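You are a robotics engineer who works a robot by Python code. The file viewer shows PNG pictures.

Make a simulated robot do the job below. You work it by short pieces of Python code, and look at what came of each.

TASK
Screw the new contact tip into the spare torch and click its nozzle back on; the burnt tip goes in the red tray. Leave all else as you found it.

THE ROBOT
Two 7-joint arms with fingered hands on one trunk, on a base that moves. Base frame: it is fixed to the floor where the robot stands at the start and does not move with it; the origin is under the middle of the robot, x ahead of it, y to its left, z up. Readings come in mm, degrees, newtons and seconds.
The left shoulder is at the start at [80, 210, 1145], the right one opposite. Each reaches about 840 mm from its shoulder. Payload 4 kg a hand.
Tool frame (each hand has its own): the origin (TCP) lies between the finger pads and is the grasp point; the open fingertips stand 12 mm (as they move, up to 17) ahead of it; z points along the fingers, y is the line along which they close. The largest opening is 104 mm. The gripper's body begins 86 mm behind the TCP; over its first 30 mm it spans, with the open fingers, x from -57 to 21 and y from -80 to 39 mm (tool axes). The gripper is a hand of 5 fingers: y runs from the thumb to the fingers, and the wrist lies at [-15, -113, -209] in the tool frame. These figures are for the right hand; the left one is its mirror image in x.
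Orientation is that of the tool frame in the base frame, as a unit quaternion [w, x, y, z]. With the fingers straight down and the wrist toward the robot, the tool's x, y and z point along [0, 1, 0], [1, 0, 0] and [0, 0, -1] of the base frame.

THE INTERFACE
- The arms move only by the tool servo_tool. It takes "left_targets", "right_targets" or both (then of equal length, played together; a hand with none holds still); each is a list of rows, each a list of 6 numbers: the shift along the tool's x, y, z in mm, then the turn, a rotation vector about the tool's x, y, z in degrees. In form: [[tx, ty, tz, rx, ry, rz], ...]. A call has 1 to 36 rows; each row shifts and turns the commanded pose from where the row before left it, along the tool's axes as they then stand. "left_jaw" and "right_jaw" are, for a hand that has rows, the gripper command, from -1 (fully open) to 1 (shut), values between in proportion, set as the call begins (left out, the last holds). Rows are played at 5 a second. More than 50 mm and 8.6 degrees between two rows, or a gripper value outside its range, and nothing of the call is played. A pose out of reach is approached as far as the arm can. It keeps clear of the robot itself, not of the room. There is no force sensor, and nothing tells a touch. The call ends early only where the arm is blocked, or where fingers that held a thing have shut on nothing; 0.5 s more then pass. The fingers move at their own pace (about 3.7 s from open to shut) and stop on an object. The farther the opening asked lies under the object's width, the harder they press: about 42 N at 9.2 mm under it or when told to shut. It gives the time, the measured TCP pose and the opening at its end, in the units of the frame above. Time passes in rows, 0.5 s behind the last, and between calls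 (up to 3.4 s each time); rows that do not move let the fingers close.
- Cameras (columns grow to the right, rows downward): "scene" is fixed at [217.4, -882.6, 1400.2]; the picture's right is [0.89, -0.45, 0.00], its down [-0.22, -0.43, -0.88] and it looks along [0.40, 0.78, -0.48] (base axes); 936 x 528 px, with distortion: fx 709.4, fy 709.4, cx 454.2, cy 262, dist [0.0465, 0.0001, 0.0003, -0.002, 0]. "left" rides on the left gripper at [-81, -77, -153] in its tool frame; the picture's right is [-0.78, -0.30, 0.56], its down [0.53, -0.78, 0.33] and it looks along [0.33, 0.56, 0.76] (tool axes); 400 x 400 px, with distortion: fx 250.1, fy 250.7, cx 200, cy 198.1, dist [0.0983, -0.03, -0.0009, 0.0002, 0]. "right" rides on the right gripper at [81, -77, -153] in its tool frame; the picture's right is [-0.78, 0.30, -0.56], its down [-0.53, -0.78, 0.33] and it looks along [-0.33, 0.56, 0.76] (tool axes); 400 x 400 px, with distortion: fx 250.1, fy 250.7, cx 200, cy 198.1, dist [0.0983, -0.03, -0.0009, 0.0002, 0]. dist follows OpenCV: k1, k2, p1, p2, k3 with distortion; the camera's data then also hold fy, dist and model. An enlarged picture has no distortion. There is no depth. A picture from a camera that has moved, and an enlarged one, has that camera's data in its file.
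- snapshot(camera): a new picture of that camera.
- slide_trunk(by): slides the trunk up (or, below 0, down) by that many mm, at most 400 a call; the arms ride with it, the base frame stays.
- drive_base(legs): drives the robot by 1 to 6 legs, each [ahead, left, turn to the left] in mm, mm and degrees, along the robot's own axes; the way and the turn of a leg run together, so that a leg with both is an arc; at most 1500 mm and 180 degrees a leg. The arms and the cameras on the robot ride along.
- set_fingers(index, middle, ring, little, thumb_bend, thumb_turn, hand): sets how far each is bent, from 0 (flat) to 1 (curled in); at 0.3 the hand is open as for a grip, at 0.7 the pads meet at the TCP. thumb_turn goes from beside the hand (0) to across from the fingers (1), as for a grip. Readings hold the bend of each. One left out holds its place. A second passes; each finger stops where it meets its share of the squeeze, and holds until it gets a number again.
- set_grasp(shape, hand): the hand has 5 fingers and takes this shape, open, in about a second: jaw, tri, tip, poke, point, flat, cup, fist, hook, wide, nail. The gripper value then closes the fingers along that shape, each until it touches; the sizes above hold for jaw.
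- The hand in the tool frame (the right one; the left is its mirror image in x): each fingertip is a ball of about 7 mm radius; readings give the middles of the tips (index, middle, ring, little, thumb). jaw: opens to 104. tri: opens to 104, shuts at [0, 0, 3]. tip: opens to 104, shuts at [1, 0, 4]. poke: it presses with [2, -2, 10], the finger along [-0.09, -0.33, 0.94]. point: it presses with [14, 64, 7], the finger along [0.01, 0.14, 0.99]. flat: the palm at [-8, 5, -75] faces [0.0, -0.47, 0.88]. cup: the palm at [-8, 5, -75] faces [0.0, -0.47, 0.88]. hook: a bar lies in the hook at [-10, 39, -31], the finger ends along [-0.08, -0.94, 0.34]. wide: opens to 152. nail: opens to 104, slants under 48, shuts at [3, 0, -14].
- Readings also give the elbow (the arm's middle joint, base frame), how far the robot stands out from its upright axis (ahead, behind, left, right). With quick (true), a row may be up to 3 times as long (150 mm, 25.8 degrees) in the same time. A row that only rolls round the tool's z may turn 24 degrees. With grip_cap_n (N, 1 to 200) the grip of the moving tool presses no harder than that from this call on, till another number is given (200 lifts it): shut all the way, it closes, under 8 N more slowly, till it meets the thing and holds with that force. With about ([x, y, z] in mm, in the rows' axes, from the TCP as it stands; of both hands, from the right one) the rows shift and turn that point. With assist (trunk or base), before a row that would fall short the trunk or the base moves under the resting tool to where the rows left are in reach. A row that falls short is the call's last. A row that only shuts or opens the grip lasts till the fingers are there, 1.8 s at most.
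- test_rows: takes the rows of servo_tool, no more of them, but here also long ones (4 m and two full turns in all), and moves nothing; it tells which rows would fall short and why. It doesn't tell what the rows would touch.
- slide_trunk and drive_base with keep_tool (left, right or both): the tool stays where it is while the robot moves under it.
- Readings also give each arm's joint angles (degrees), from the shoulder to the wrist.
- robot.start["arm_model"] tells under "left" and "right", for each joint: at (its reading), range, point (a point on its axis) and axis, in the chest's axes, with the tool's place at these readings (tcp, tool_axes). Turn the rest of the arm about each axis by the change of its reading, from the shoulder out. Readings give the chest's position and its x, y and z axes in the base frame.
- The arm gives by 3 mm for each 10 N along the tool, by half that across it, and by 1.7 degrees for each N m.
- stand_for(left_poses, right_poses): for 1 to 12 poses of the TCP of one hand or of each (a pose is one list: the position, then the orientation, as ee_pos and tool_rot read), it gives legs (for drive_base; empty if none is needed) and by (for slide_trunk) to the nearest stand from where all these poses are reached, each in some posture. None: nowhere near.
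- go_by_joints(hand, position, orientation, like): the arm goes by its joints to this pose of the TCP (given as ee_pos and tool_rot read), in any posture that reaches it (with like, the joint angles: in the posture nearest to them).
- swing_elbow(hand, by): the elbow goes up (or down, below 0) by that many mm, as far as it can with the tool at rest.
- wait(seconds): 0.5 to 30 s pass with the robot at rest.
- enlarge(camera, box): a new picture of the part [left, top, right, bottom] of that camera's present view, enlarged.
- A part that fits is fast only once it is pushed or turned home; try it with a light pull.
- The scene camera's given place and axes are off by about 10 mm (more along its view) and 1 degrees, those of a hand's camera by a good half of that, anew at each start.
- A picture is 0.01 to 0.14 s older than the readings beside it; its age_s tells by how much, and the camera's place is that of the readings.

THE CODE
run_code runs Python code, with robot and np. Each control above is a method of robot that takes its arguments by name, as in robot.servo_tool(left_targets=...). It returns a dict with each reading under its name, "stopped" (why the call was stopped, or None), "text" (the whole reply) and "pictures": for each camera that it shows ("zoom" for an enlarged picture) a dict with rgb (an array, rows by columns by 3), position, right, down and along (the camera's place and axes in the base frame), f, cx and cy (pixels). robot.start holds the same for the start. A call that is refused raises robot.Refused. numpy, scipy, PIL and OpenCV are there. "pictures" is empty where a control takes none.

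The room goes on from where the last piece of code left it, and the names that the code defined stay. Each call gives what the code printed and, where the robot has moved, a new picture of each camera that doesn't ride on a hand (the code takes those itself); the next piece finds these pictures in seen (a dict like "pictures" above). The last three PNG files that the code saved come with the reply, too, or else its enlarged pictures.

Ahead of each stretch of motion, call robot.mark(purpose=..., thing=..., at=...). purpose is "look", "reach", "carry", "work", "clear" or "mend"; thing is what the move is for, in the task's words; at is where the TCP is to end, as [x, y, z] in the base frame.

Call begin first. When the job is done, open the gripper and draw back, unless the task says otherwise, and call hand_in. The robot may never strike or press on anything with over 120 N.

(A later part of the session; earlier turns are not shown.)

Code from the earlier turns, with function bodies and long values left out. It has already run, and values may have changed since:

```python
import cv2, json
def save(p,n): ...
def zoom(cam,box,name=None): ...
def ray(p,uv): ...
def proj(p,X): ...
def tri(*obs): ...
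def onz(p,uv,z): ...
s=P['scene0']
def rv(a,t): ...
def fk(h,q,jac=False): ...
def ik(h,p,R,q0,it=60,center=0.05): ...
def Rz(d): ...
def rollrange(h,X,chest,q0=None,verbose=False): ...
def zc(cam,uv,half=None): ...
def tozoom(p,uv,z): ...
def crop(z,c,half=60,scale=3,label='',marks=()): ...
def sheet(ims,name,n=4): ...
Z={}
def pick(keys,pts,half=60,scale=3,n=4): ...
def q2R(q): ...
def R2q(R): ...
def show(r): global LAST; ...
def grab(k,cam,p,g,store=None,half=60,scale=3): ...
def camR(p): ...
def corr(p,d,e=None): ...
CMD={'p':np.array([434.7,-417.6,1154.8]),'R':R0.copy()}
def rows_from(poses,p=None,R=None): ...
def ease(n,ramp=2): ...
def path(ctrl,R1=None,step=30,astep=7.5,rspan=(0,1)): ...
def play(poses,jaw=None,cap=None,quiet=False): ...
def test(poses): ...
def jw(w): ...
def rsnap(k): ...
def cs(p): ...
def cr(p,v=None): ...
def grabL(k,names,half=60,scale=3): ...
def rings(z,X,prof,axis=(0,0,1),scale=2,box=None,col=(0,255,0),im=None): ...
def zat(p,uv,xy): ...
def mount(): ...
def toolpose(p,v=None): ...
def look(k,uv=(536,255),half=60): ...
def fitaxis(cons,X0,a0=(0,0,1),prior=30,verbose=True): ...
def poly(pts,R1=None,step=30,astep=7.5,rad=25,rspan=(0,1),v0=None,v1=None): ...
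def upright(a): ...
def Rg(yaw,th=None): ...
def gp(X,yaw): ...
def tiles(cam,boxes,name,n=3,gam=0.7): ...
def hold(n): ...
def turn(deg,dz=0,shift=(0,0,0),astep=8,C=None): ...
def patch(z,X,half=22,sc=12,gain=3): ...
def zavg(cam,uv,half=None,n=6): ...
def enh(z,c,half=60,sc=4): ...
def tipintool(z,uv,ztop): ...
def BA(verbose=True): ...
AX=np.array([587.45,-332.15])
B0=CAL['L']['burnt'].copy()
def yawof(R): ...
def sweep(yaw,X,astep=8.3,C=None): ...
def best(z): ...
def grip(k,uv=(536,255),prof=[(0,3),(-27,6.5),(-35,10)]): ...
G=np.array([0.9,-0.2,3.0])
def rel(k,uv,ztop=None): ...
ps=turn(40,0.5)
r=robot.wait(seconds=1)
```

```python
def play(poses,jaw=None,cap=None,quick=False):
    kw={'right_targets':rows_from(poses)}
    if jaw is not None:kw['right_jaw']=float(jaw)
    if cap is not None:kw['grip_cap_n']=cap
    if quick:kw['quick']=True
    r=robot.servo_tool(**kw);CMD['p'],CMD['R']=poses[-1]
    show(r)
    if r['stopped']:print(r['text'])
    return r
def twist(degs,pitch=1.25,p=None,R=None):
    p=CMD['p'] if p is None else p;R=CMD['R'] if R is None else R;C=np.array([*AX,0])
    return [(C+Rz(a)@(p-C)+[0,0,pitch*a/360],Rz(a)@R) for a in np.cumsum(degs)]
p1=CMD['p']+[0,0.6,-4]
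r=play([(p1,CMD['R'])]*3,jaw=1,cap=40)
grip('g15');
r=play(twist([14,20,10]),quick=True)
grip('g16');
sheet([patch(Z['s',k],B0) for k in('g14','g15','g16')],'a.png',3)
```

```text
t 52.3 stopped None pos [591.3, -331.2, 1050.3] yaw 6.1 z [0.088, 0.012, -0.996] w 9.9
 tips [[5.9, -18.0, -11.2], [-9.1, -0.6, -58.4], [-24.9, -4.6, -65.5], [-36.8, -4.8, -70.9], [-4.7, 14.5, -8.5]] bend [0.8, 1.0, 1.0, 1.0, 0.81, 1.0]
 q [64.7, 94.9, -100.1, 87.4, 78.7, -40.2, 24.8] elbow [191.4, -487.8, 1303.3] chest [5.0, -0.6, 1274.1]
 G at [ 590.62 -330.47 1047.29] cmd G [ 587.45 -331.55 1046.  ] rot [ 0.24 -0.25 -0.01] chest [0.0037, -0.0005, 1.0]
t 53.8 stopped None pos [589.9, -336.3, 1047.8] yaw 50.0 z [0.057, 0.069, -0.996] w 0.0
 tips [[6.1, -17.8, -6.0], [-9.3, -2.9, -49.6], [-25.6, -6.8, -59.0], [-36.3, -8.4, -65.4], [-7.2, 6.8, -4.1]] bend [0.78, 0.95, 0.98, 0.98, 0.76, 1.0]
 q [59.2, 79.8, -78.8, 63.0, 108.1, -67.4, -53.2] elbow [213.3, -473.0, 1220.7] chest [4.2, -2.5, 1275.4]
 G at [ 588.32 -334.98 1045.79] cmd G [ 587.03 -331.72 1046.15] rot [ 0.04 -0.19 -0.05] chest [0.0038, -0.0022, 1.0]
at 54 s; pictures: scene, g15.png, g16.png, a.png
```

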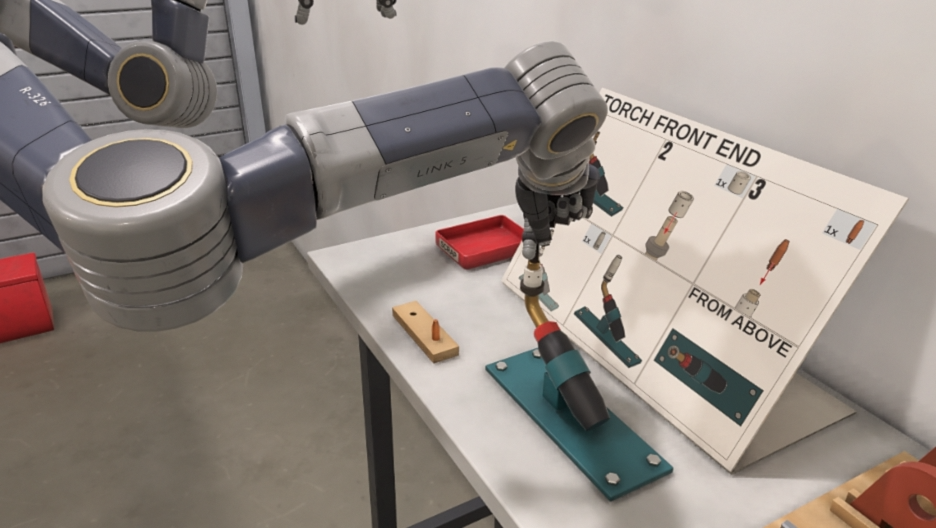

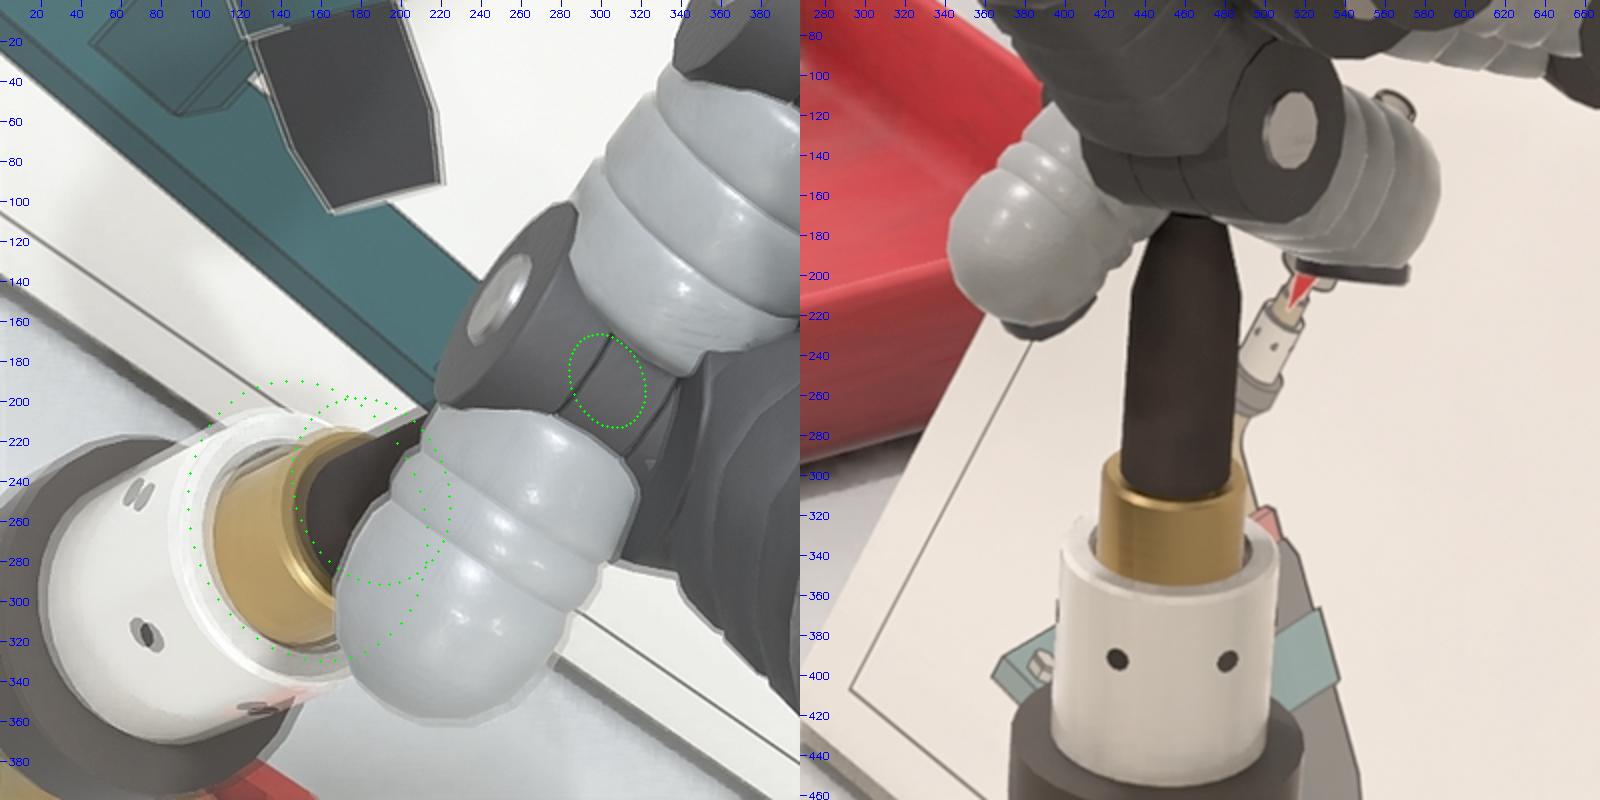

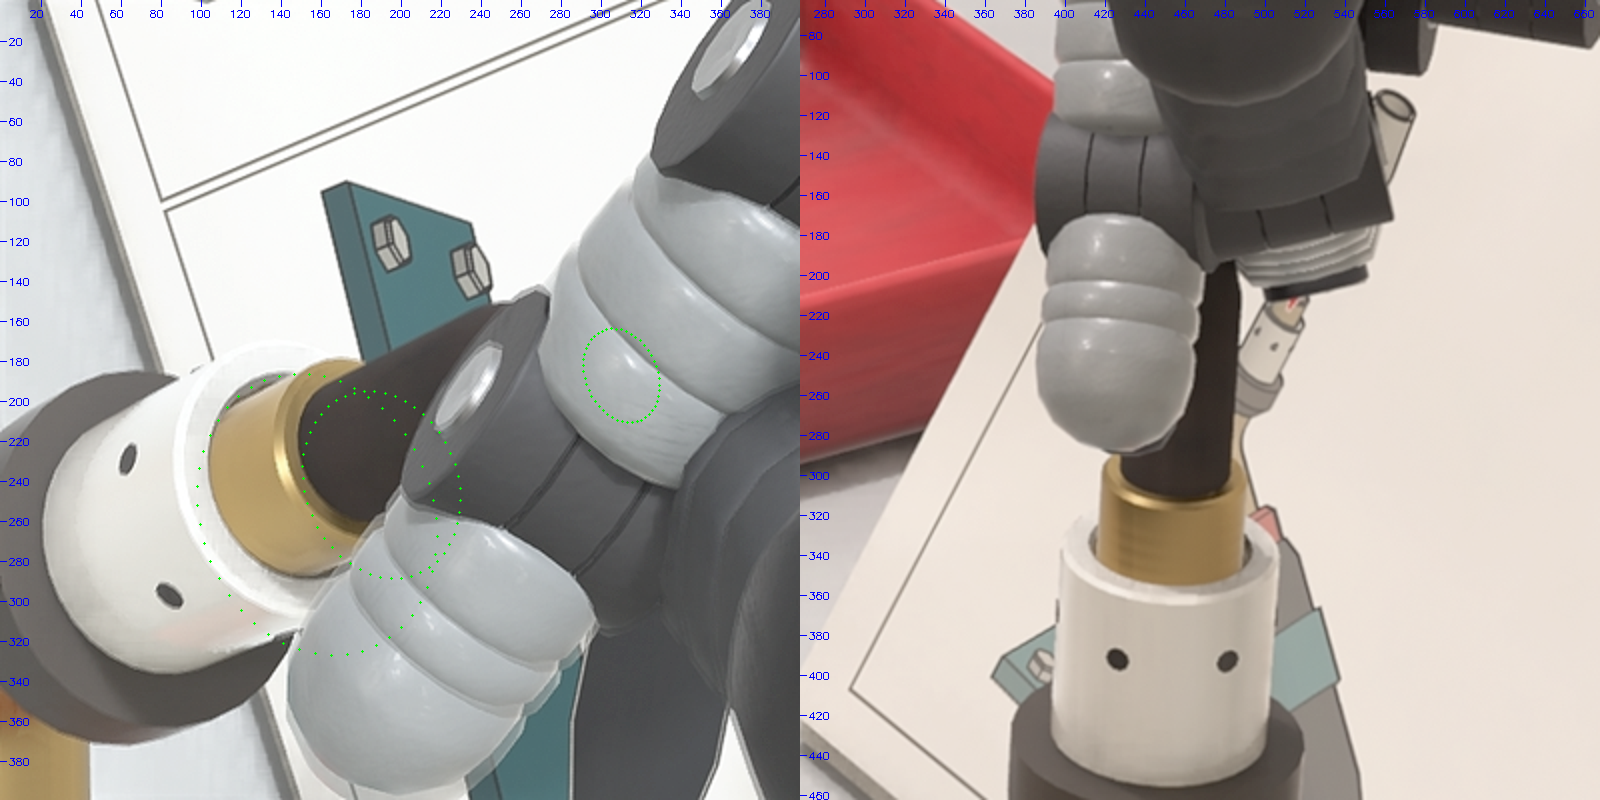

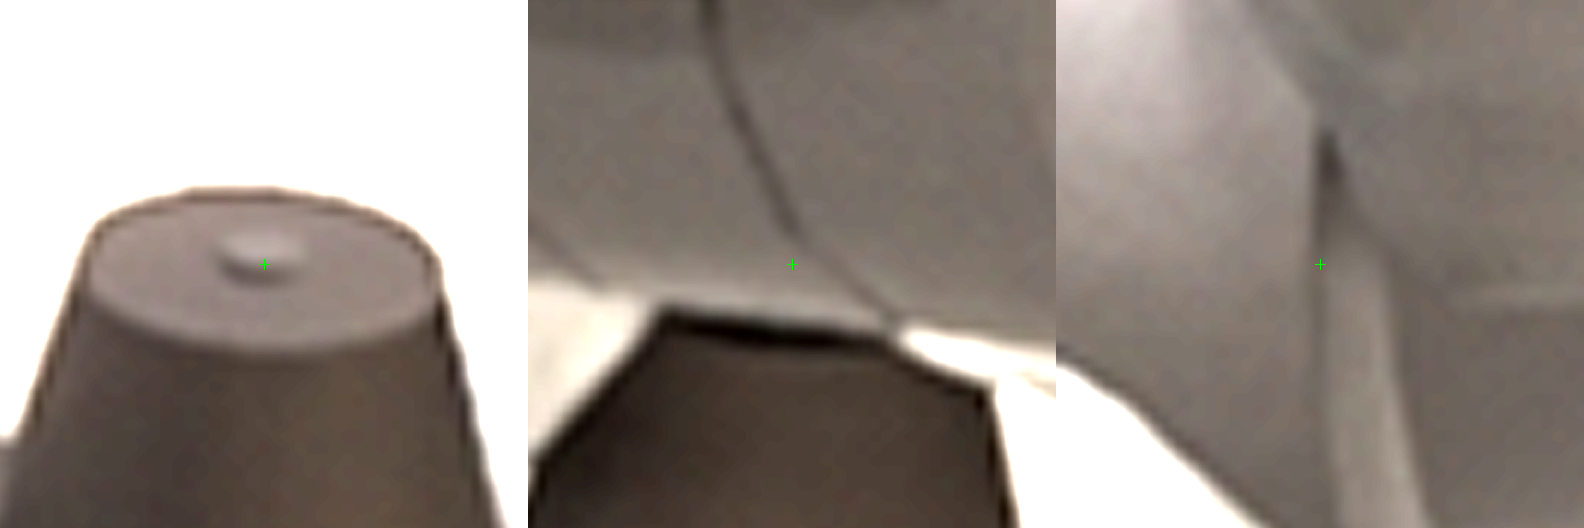

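```python
robot.mark(purpose='mend',thing='burnt tip',at=CMD['p'].tolist())
r=play(hold(1),jaw=jw(24),cap=15)
grip('g17');
sheet([patch(Z['s',k],B0) for k in('g8','g14','g17')],'a.png',3)
```

```text
t 55.9 stopped None pos [576.3, -339.5, 1058.0] yaw 50.1 z [0.06, 0.065, -0.996] w 20.5
 tips [[1.9, 4.0, -0.4], [-8.5, -3.3, -47.1], [-24.5, -6.5, -55.2], [-35.7, -9.2, -61.7], [-0.9, -20.6, 2.8]] bend [0.72, 0.93, 0.95, 0.96, 0.62, 1.0]
 q [59.9, 80.2, -78.5, 63.5, 108.4, -68.3, -53.0] elbow [209.9, -477.2, 1221.2] chest [-5.3, -3.9, 1275.6]
 G at [ 575.94 -337.85 1055.08] cmd G [ 587.03 -331.72 1046.15] rot [ 0.01 -0.23  0.07] chest [-0.0043, -0.003, 1.0]
at 56 s; pictures: scene, g17.png, a.png
```

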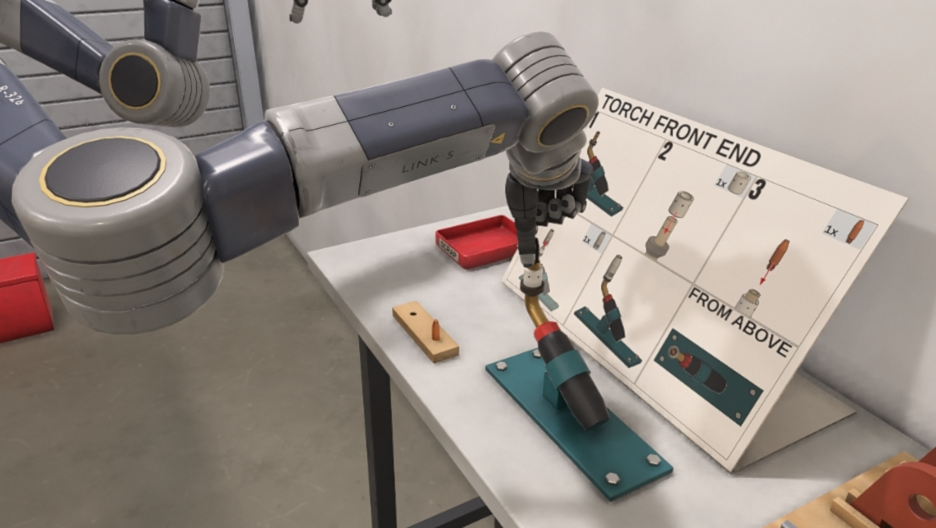

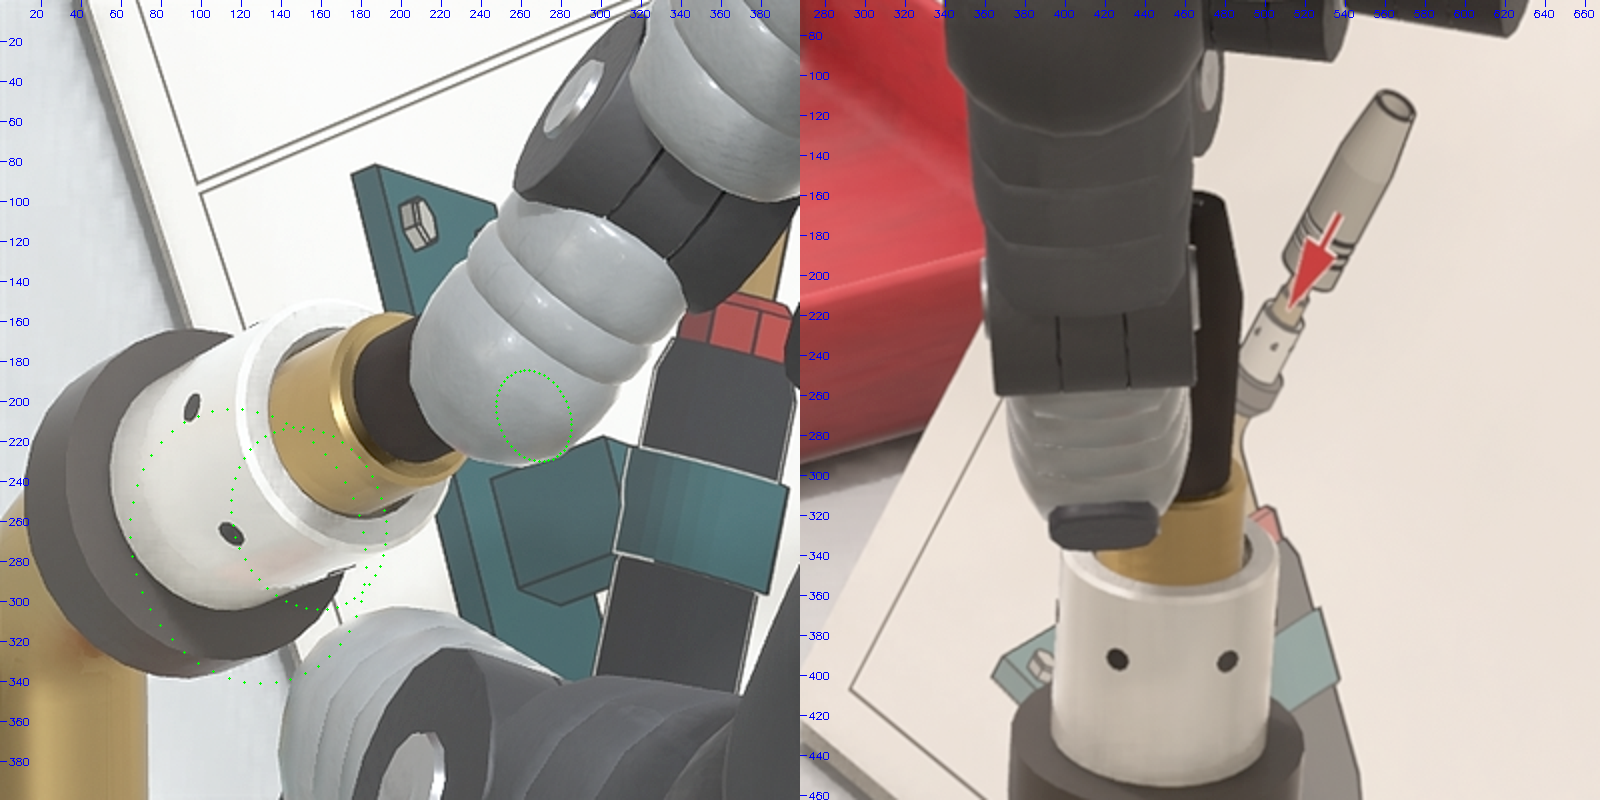

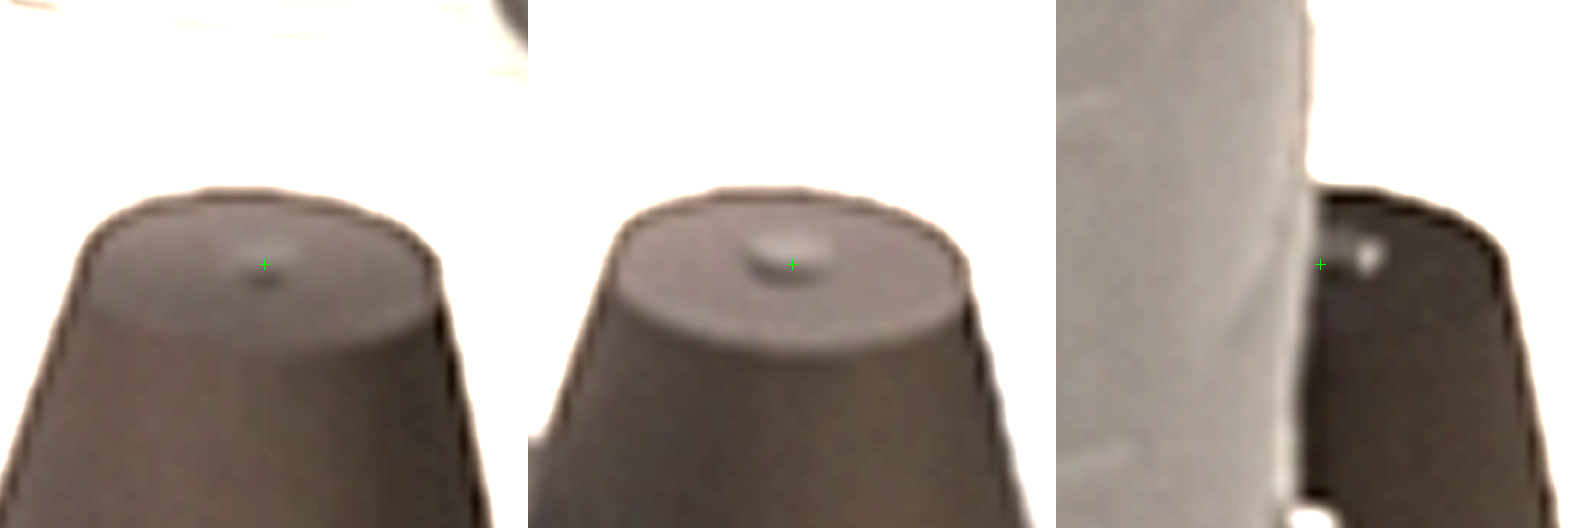

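```python
p0=CMD['p'].copy()
robot.mark(purpose='mend',thing='burnt tip',at=(p0+[0,0,30]).tolist())
r=play([(p0+[-5,-4,14],CMD['R']),(p0+[-4,-3,26],CMD['R']),(p0+[0,0,30],CMD['R'])])
grip('g18');
sheet([patch(Z['s',k],B0) for k in('g8','g14','g18')],'a.png',3)
```

```text
t 57.0 stopped None pos [588.6, -332.9, 1079.4] yaw 50.2 z [0.058, 0.066, -0.996] w 29.9
 tips [[-1.2, 26.1, 4.7], [-8.5, -3.3, -47.1], [-24.5, -6.5, -55.2], [-35.7, -9.2, -61.7], [-0.2, -19.7, 3.1]] bend [0.54, 0.93, 0.95, 0.96, 0.6, 1.0]
 q [59.1, 82.5, -76.7, 63.5, 108.8, -70.1, -51.1] elbow [215.6, -476.5, 1232.8] chest [4.5, -1.1, 1275.9]
 G at [ 587.59 -331.83 1076.42] cmd G [ 587.03 -331.72 1076.15] rot [-0.06  0.05  0.19] chest [0.0034, -0.0013, 1.0]
at 57 s; pictures: scene, g18.png, a.png
```

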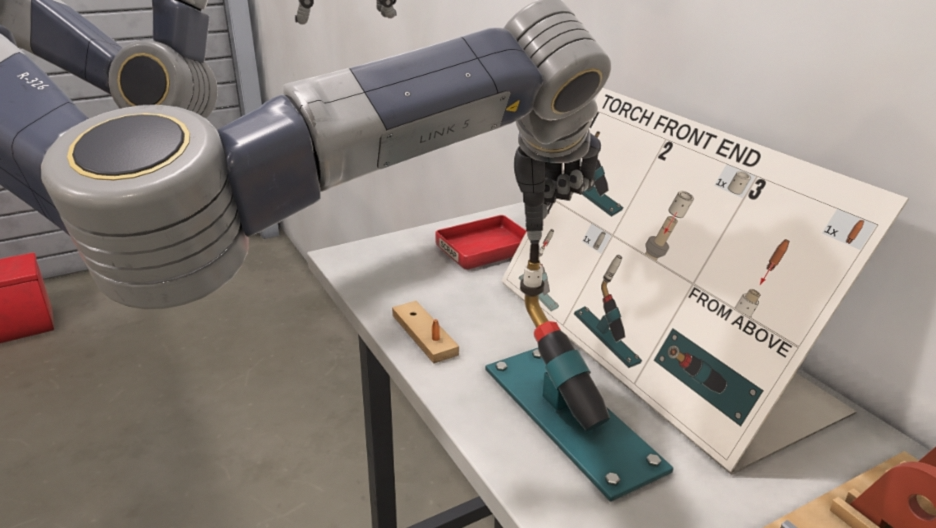

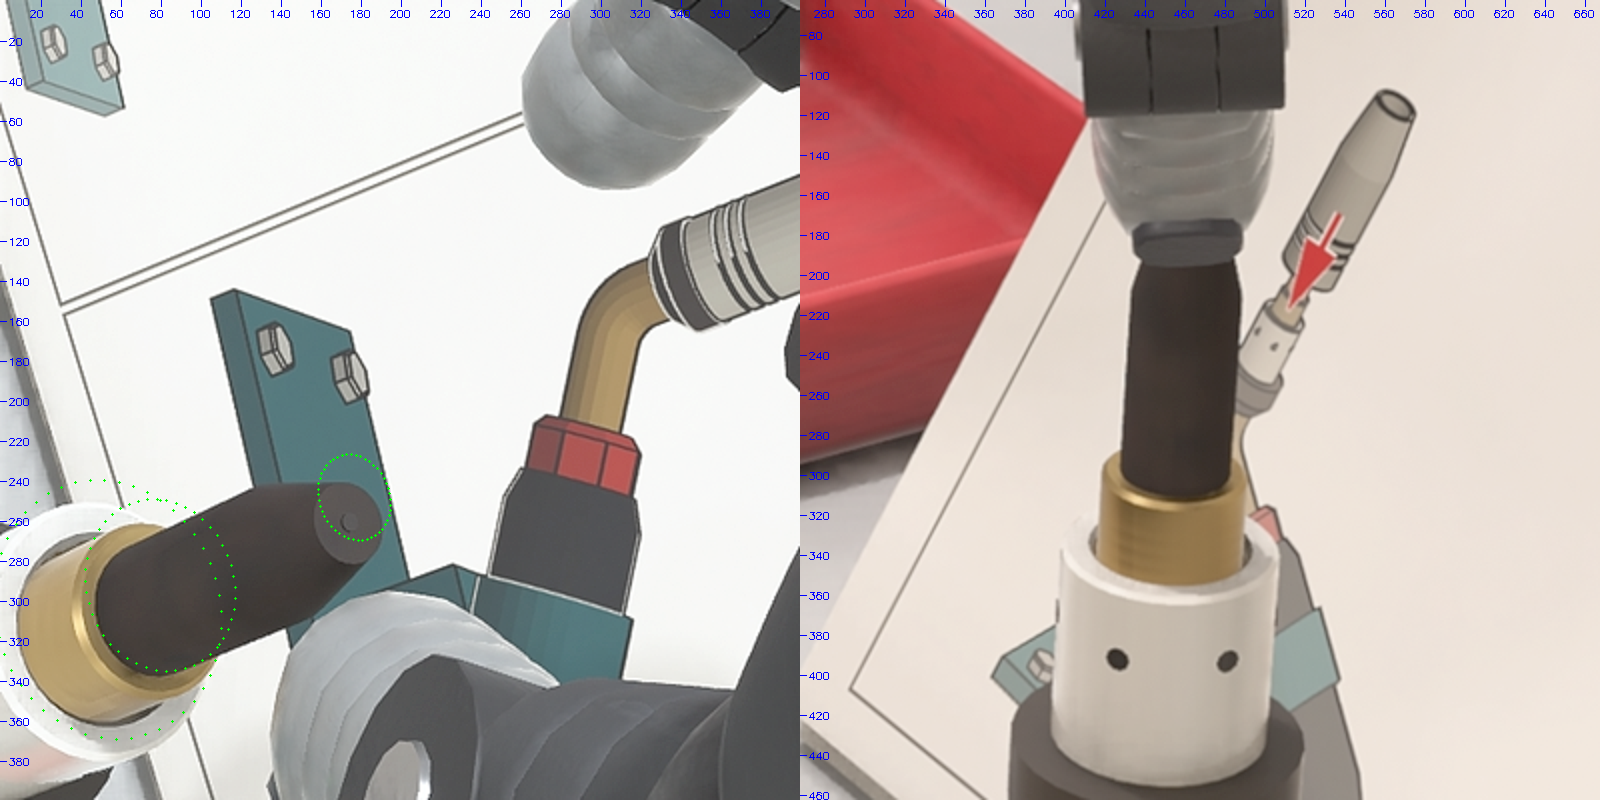

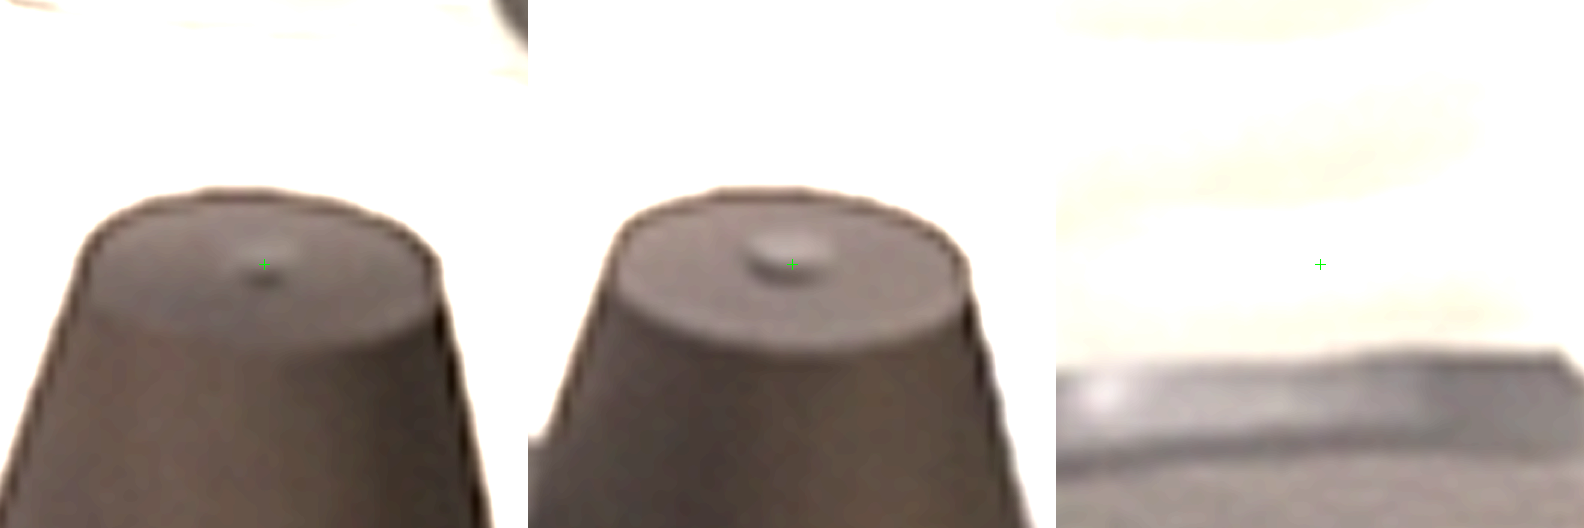

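```python
Z['s','g18']=zavg('scene',(536,255),None,6)
def colprof(z,X,dx=(-8,8),dy=(-12,12)):
    c=proj(cs(z),X);xs=np.arange(dx[0],dx[1]+.1,1);ys=np.arange(dy[0],dy[1],.1)
    mx,my=np.meshgrid(c[0]+xs,c[1]+ys)
    from scipy.ndimage import map_coordinates
    return ys,map_coordinates(z['rgb'][...,0].astype(float),[my,mx],order=3).mean(1)
def edge(z,X,sg,**k):
    ys,v=colprof(z,X,**k);g=sg*np.gradient(v);i=g.argmax();s_=slice(max(i-12,0),i+13);w=g[s_].clip(0);return (ys[s_]*w).sum()/w.sum()
toc=(cs(s)['position']-B0);toc[2]=0;toc/=np.linalg.norm(toc)
for k in('burnt0','g0','g3','g5','g7','g8','g9','g10','g11','g14','g15','g17','g18'):
    z=Z['s',k];print(k,round(edge(z,B0-3*toc,-1,dx=(-4,4)),2),round(edge(z,B0+5*toc-[0,0,27],1,dx=(0,10),dy=(-5,2.5)),2))
sheet([patch(Z['s',k],B0-[0,0,20],half=80,sc=3,gain=1.3) for k in('burnt0','g7','g18')],'a.png',3)
```

```text
burnt0 0.8 2.22
g0 0.67 1.98
g3 0.73 2.08
g5 0.67 2.08
g7 0.75 2.07
g8 0.74 2.1
g9 0.67 2.09
g10 0.68 2.1
g11 0.74 2.08
g14 0.64 2.07
g15 11.59 2.09
g17 0.54 2.21
g18 -9.15 2.08
at 57 s; pictures: a.png
```

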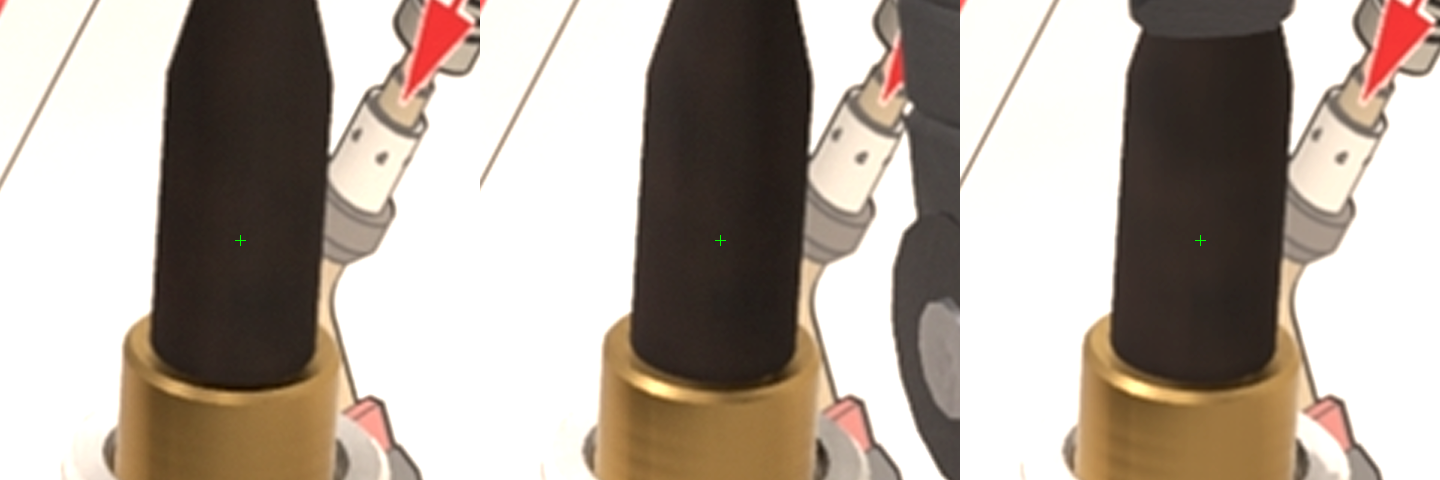

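```python
def mott(z,X,half=90,sc=3,mode=0):
    c=proj(cs(z),X);M=np.array([[1/sc,-0.06/sc,c[0]-40+0.06*half],[0,1/sc,c[1]-half]])
    f=cv2.GaussianBlur(z['rgb'].astype(np.float32),(0,0),1.5)
    im=cv2.warpAffine(f,M,(80*sc,2*half*sc),flags=cv2.INTER_CUBIC|cv2.WARP_INVERSE_MAP)
    v=np.log(im[...,0].clip(1)/im[...,2].clip(1)) if mode==0 else np.log(im.mean(2).clip(1))
    v=v-(np.median(v[220:450,60:180]) if mode==0 else np.median(v[220:450],axis=0))
    return np.dstack([np.clip(128+v*(1200 if mode==0 else 900),0,255).astype(np.uint8)]*3)
ks=('burnt0','g3','g6','g7','g8','g18')
sheet([mott(Z['s',k],B0-[0,0,14],mode=m) for m in(0,1) for k in ks],'a.png',6)
```

```text
at 57 s; pictures: a.png
```

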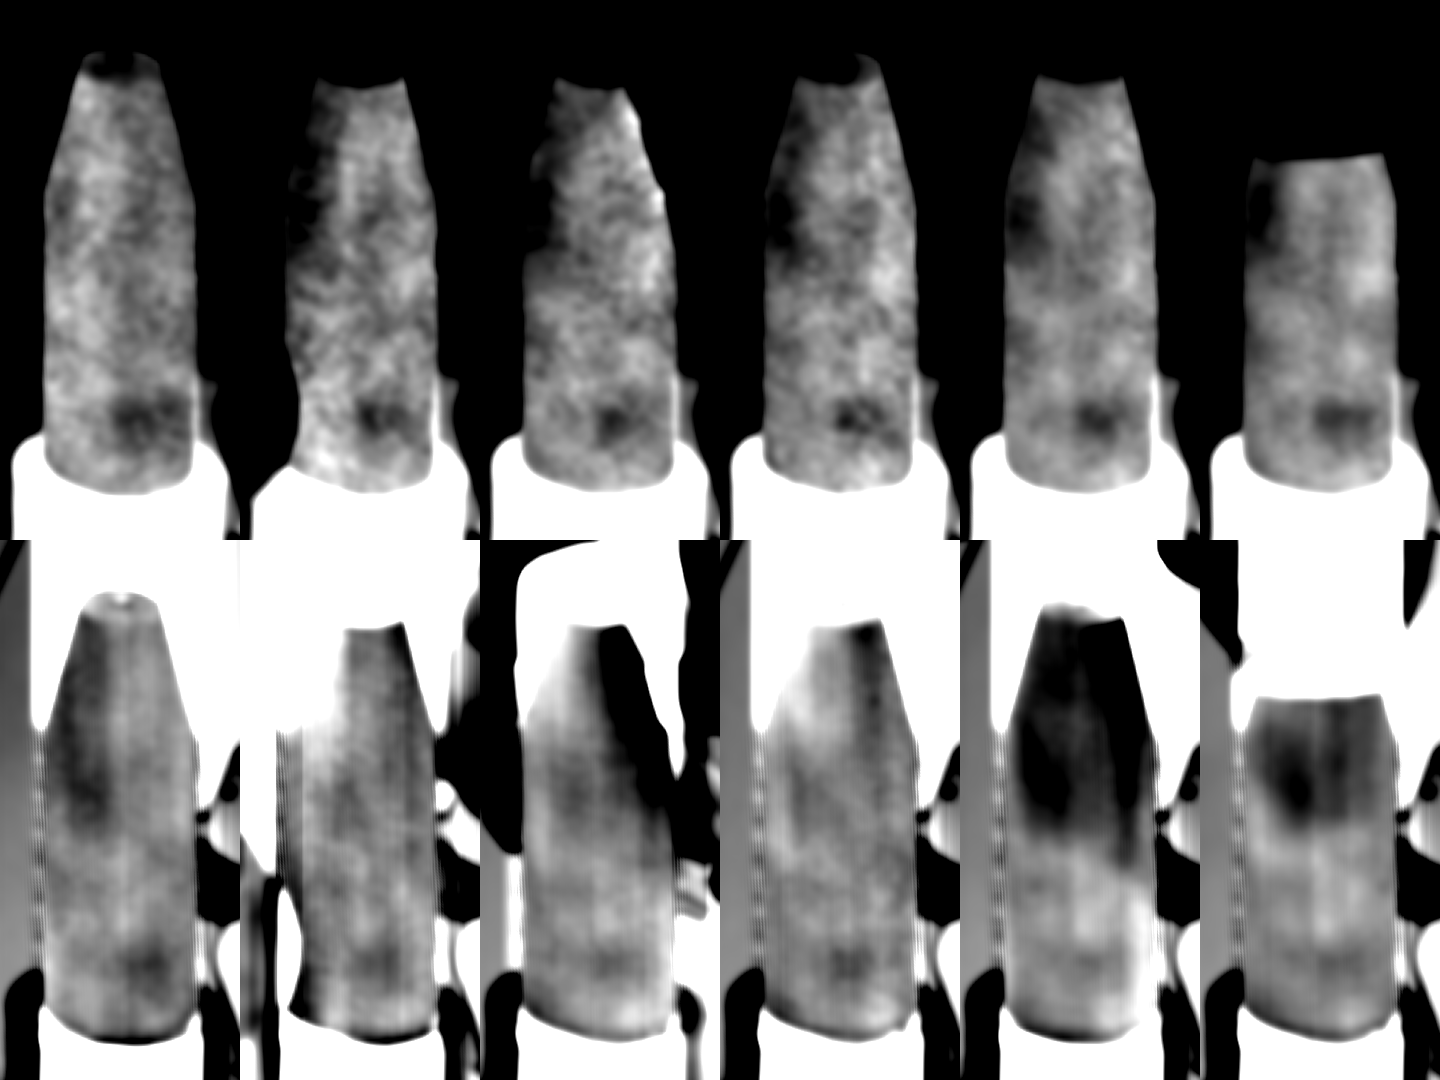

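```python
d=rel('g18',(349,522))
CMD['p']=CMD['p']+np.array([0.7,0.6,0.2])
p1=np.array([*AX,1043])-CMD['R']@G
robot.mark(purpose='reach',thing='burnt tip',at=p1.tolist())
r=play(path([p1+[0,0,15],p1],step=12),jaw=jw(18))
grip('g19');
```

```text
tip - G: base [-1.05 -1.58  0.  ] tool [-0.2  -1.88 -0.16]
t 58.3 stopped None pos [589.1, -334.6, 1046.1] yaw 50.1 z [0.056, 0.067, -0.996] w 15.8
 tips [[0.7, 17.1, 4.3], [-9.0, -3.0, -47.5], [-24.5, -6.5, -55.2], [-37.2, -9.3, -61.8], [-0.9, -17.9, 2.5]] bend [0.61, 0.93, 0.95, 0.96, 0.63, 1.0]
 q [59.1, 79.4, -79.2, 62.6, 108.3, -67.2, -53.8] elbow [214.1, -471.7, 1216.0] chest [3.3, -2.5, 1276.2]
 G at [ 588.09 -333.57 1042.57] cmd G [ 587.45 -332.15 1043.  ] rot [-0.    0.02  0.18] chest [0.0029, -0.0019, 1.0]
at 58 s; pictures: scene, g19.png
```

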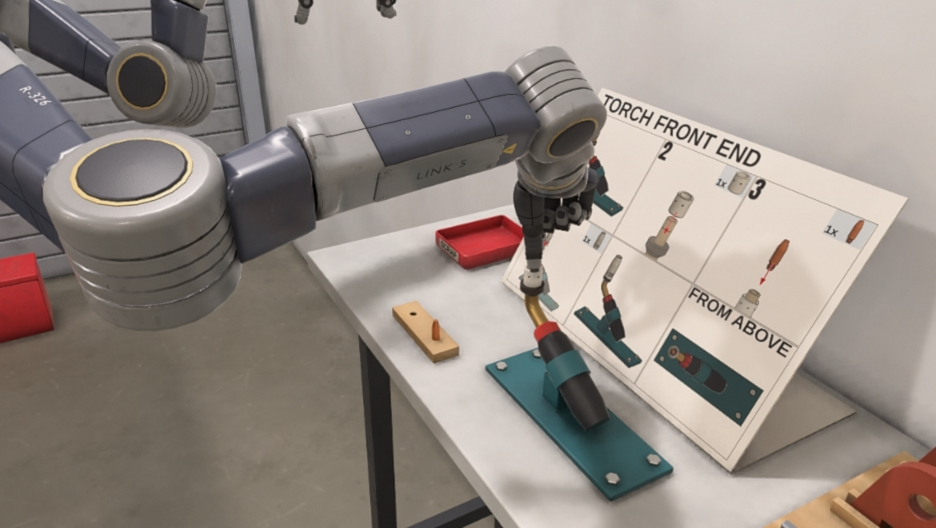

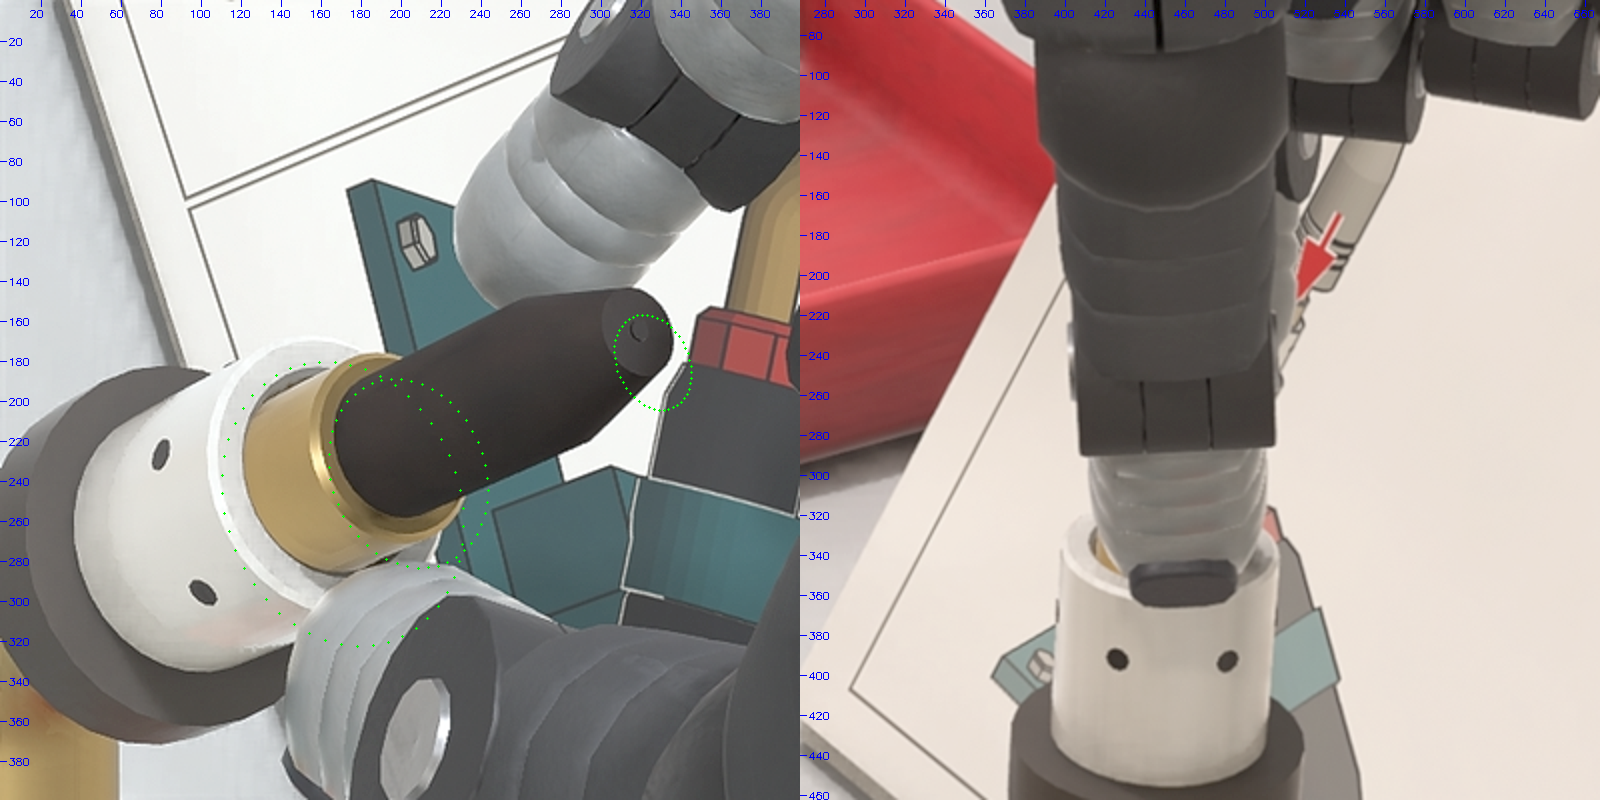

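```python
d=rel('g19',(639,331))
CMD['p']=CMD['p']-d*0.85
p1=np.array([*AX,1043])-CMD['R']@G
r=play([(p1,CMD['R'])]*4,jaw=1,cap=24)
grip('g20');
```

```text
tip - G: base [-0.29  2.05  0.  ] tool [1.53 1.38 0.12]
t 59.6 stopped None pos [587.0, -333.4, 1044.8] yaw 50.1 z [0.056, 0.067, -0.996] w 1.0
 tips [[1.3, 8.8, 5.2], [-9.1, -4.1, -53.5], [-24.9, -7.6, -60.8], [-35.8, -8.2, -67.7], [-0.4, -9.0, 2.9]] bend [0.67, 0.97, 0.99, 1.0, 0.69, 1.0]
 q [59.3, 79.4, -79.3, 63.2, 108.1, -66.9, -53.4] elbow [212.2, -472.5, 1215.9] chest [3.2, -2.3, 1276.1]
 G at [ 586.4  -332.23 1041.63] cmd G [ 587.45 -332.15 1043.  ] rot [-0.12  0.01  0.18] chest [0.0028, -0.0018, 1.0]
at 60 s; pictures: scene, g20.png
```

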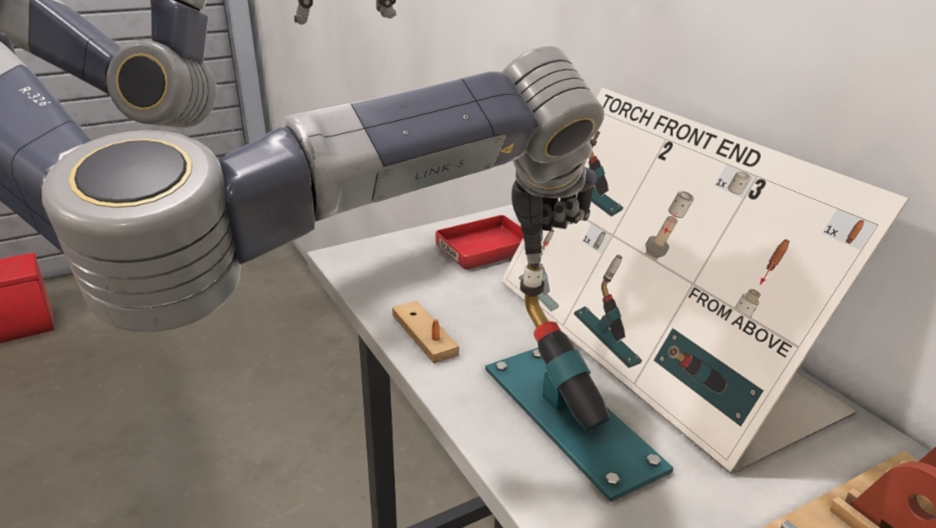

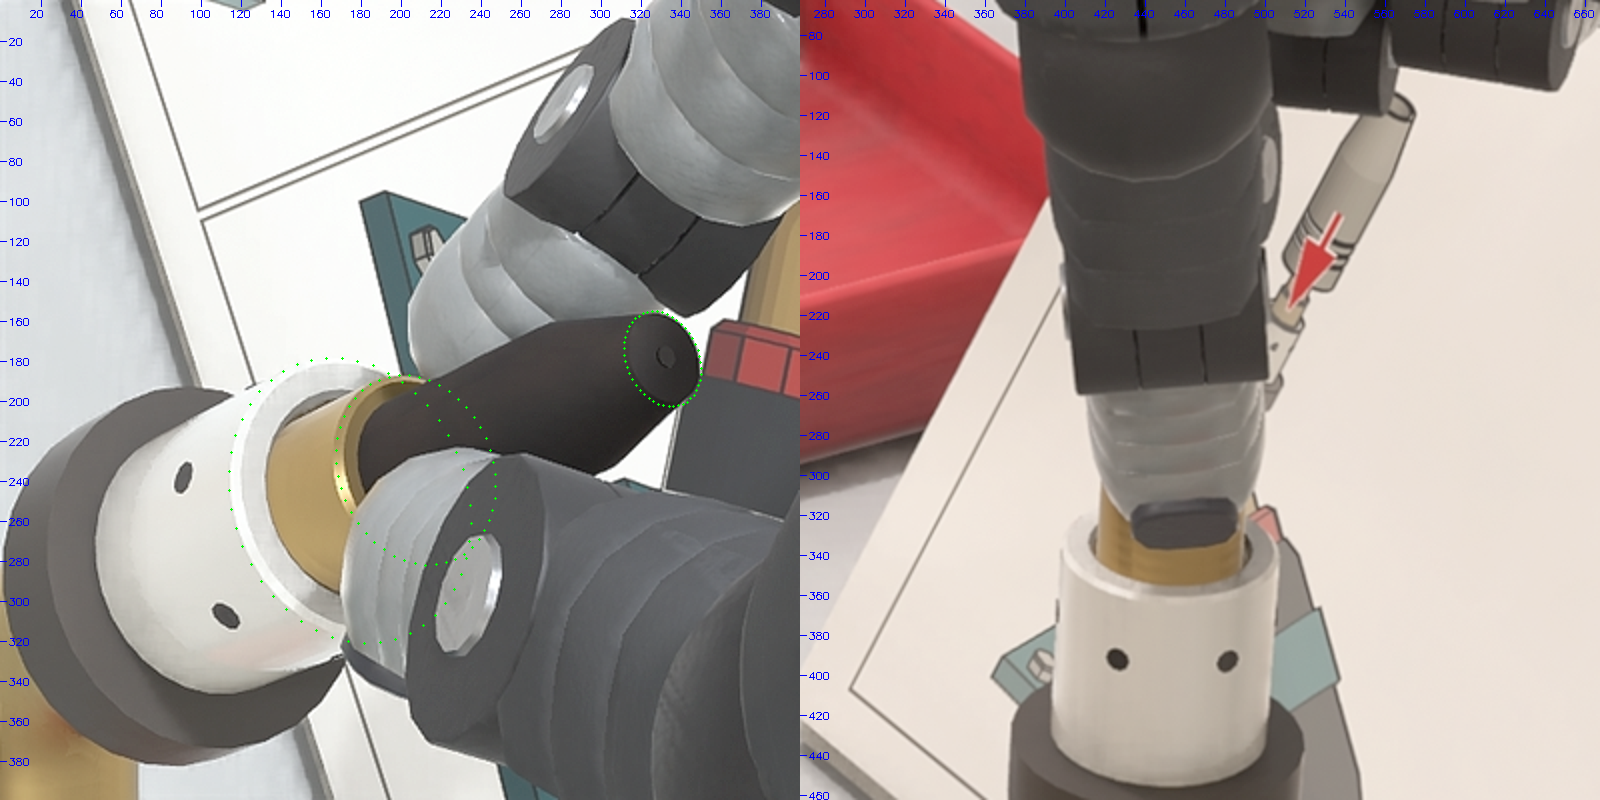

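```python
robot.mark(purpose='work',thing='burnt tip',at=CMD['p'].tolist())
r=play(twist([10,13,7]),quick=True)
grip('g21');
def rise(k,X=None):
    z=Z['s',k];v=edge(z,(B0 if X is None else X)-3*toc,-1,dx=(-4,4));print('top edge px',round(v,2),'rise mm',round((0.73-v)/5.05,2))
rise('g21')
sheet([mott(Z['s',k],B0-[0,0,14]) for k in('g18','g21')],'a.png',2)
```

```text
t 60.6 stopped None pos [589.2, -333.3, 1045.2] yaw 80.2 z [0.016, 0.091, -0.996] w 0.6
 tips [[1.3, 8.8, 5.2], [-9.1, -1.8, -58.1], [-25.8, -4.8, -66.0], [-37.1, -6.2, -70.0], [5.0, -8.4, 2.9]] bend [0.67, 1.0, 1.0, 1.0, 0.69, 1.0]
 q [44.0, 81.6, -73.6, 35.3, 114.1, -92.1, -88.9] elbow [281.1, -430.9, 1225.9] chest [5.1, -3.1, 1276.3]
 G at [ 588.61 -332.88 1041.96] cmd G [ 587.45 -332.15 1043.1 ] rot [0.26 0.02 0.27] chest [0.0036, -0.0019, 1.0]
top edge px 11.28 rise mm -2.09
at 61 s; pictures: scene, g21.png, a.png
```

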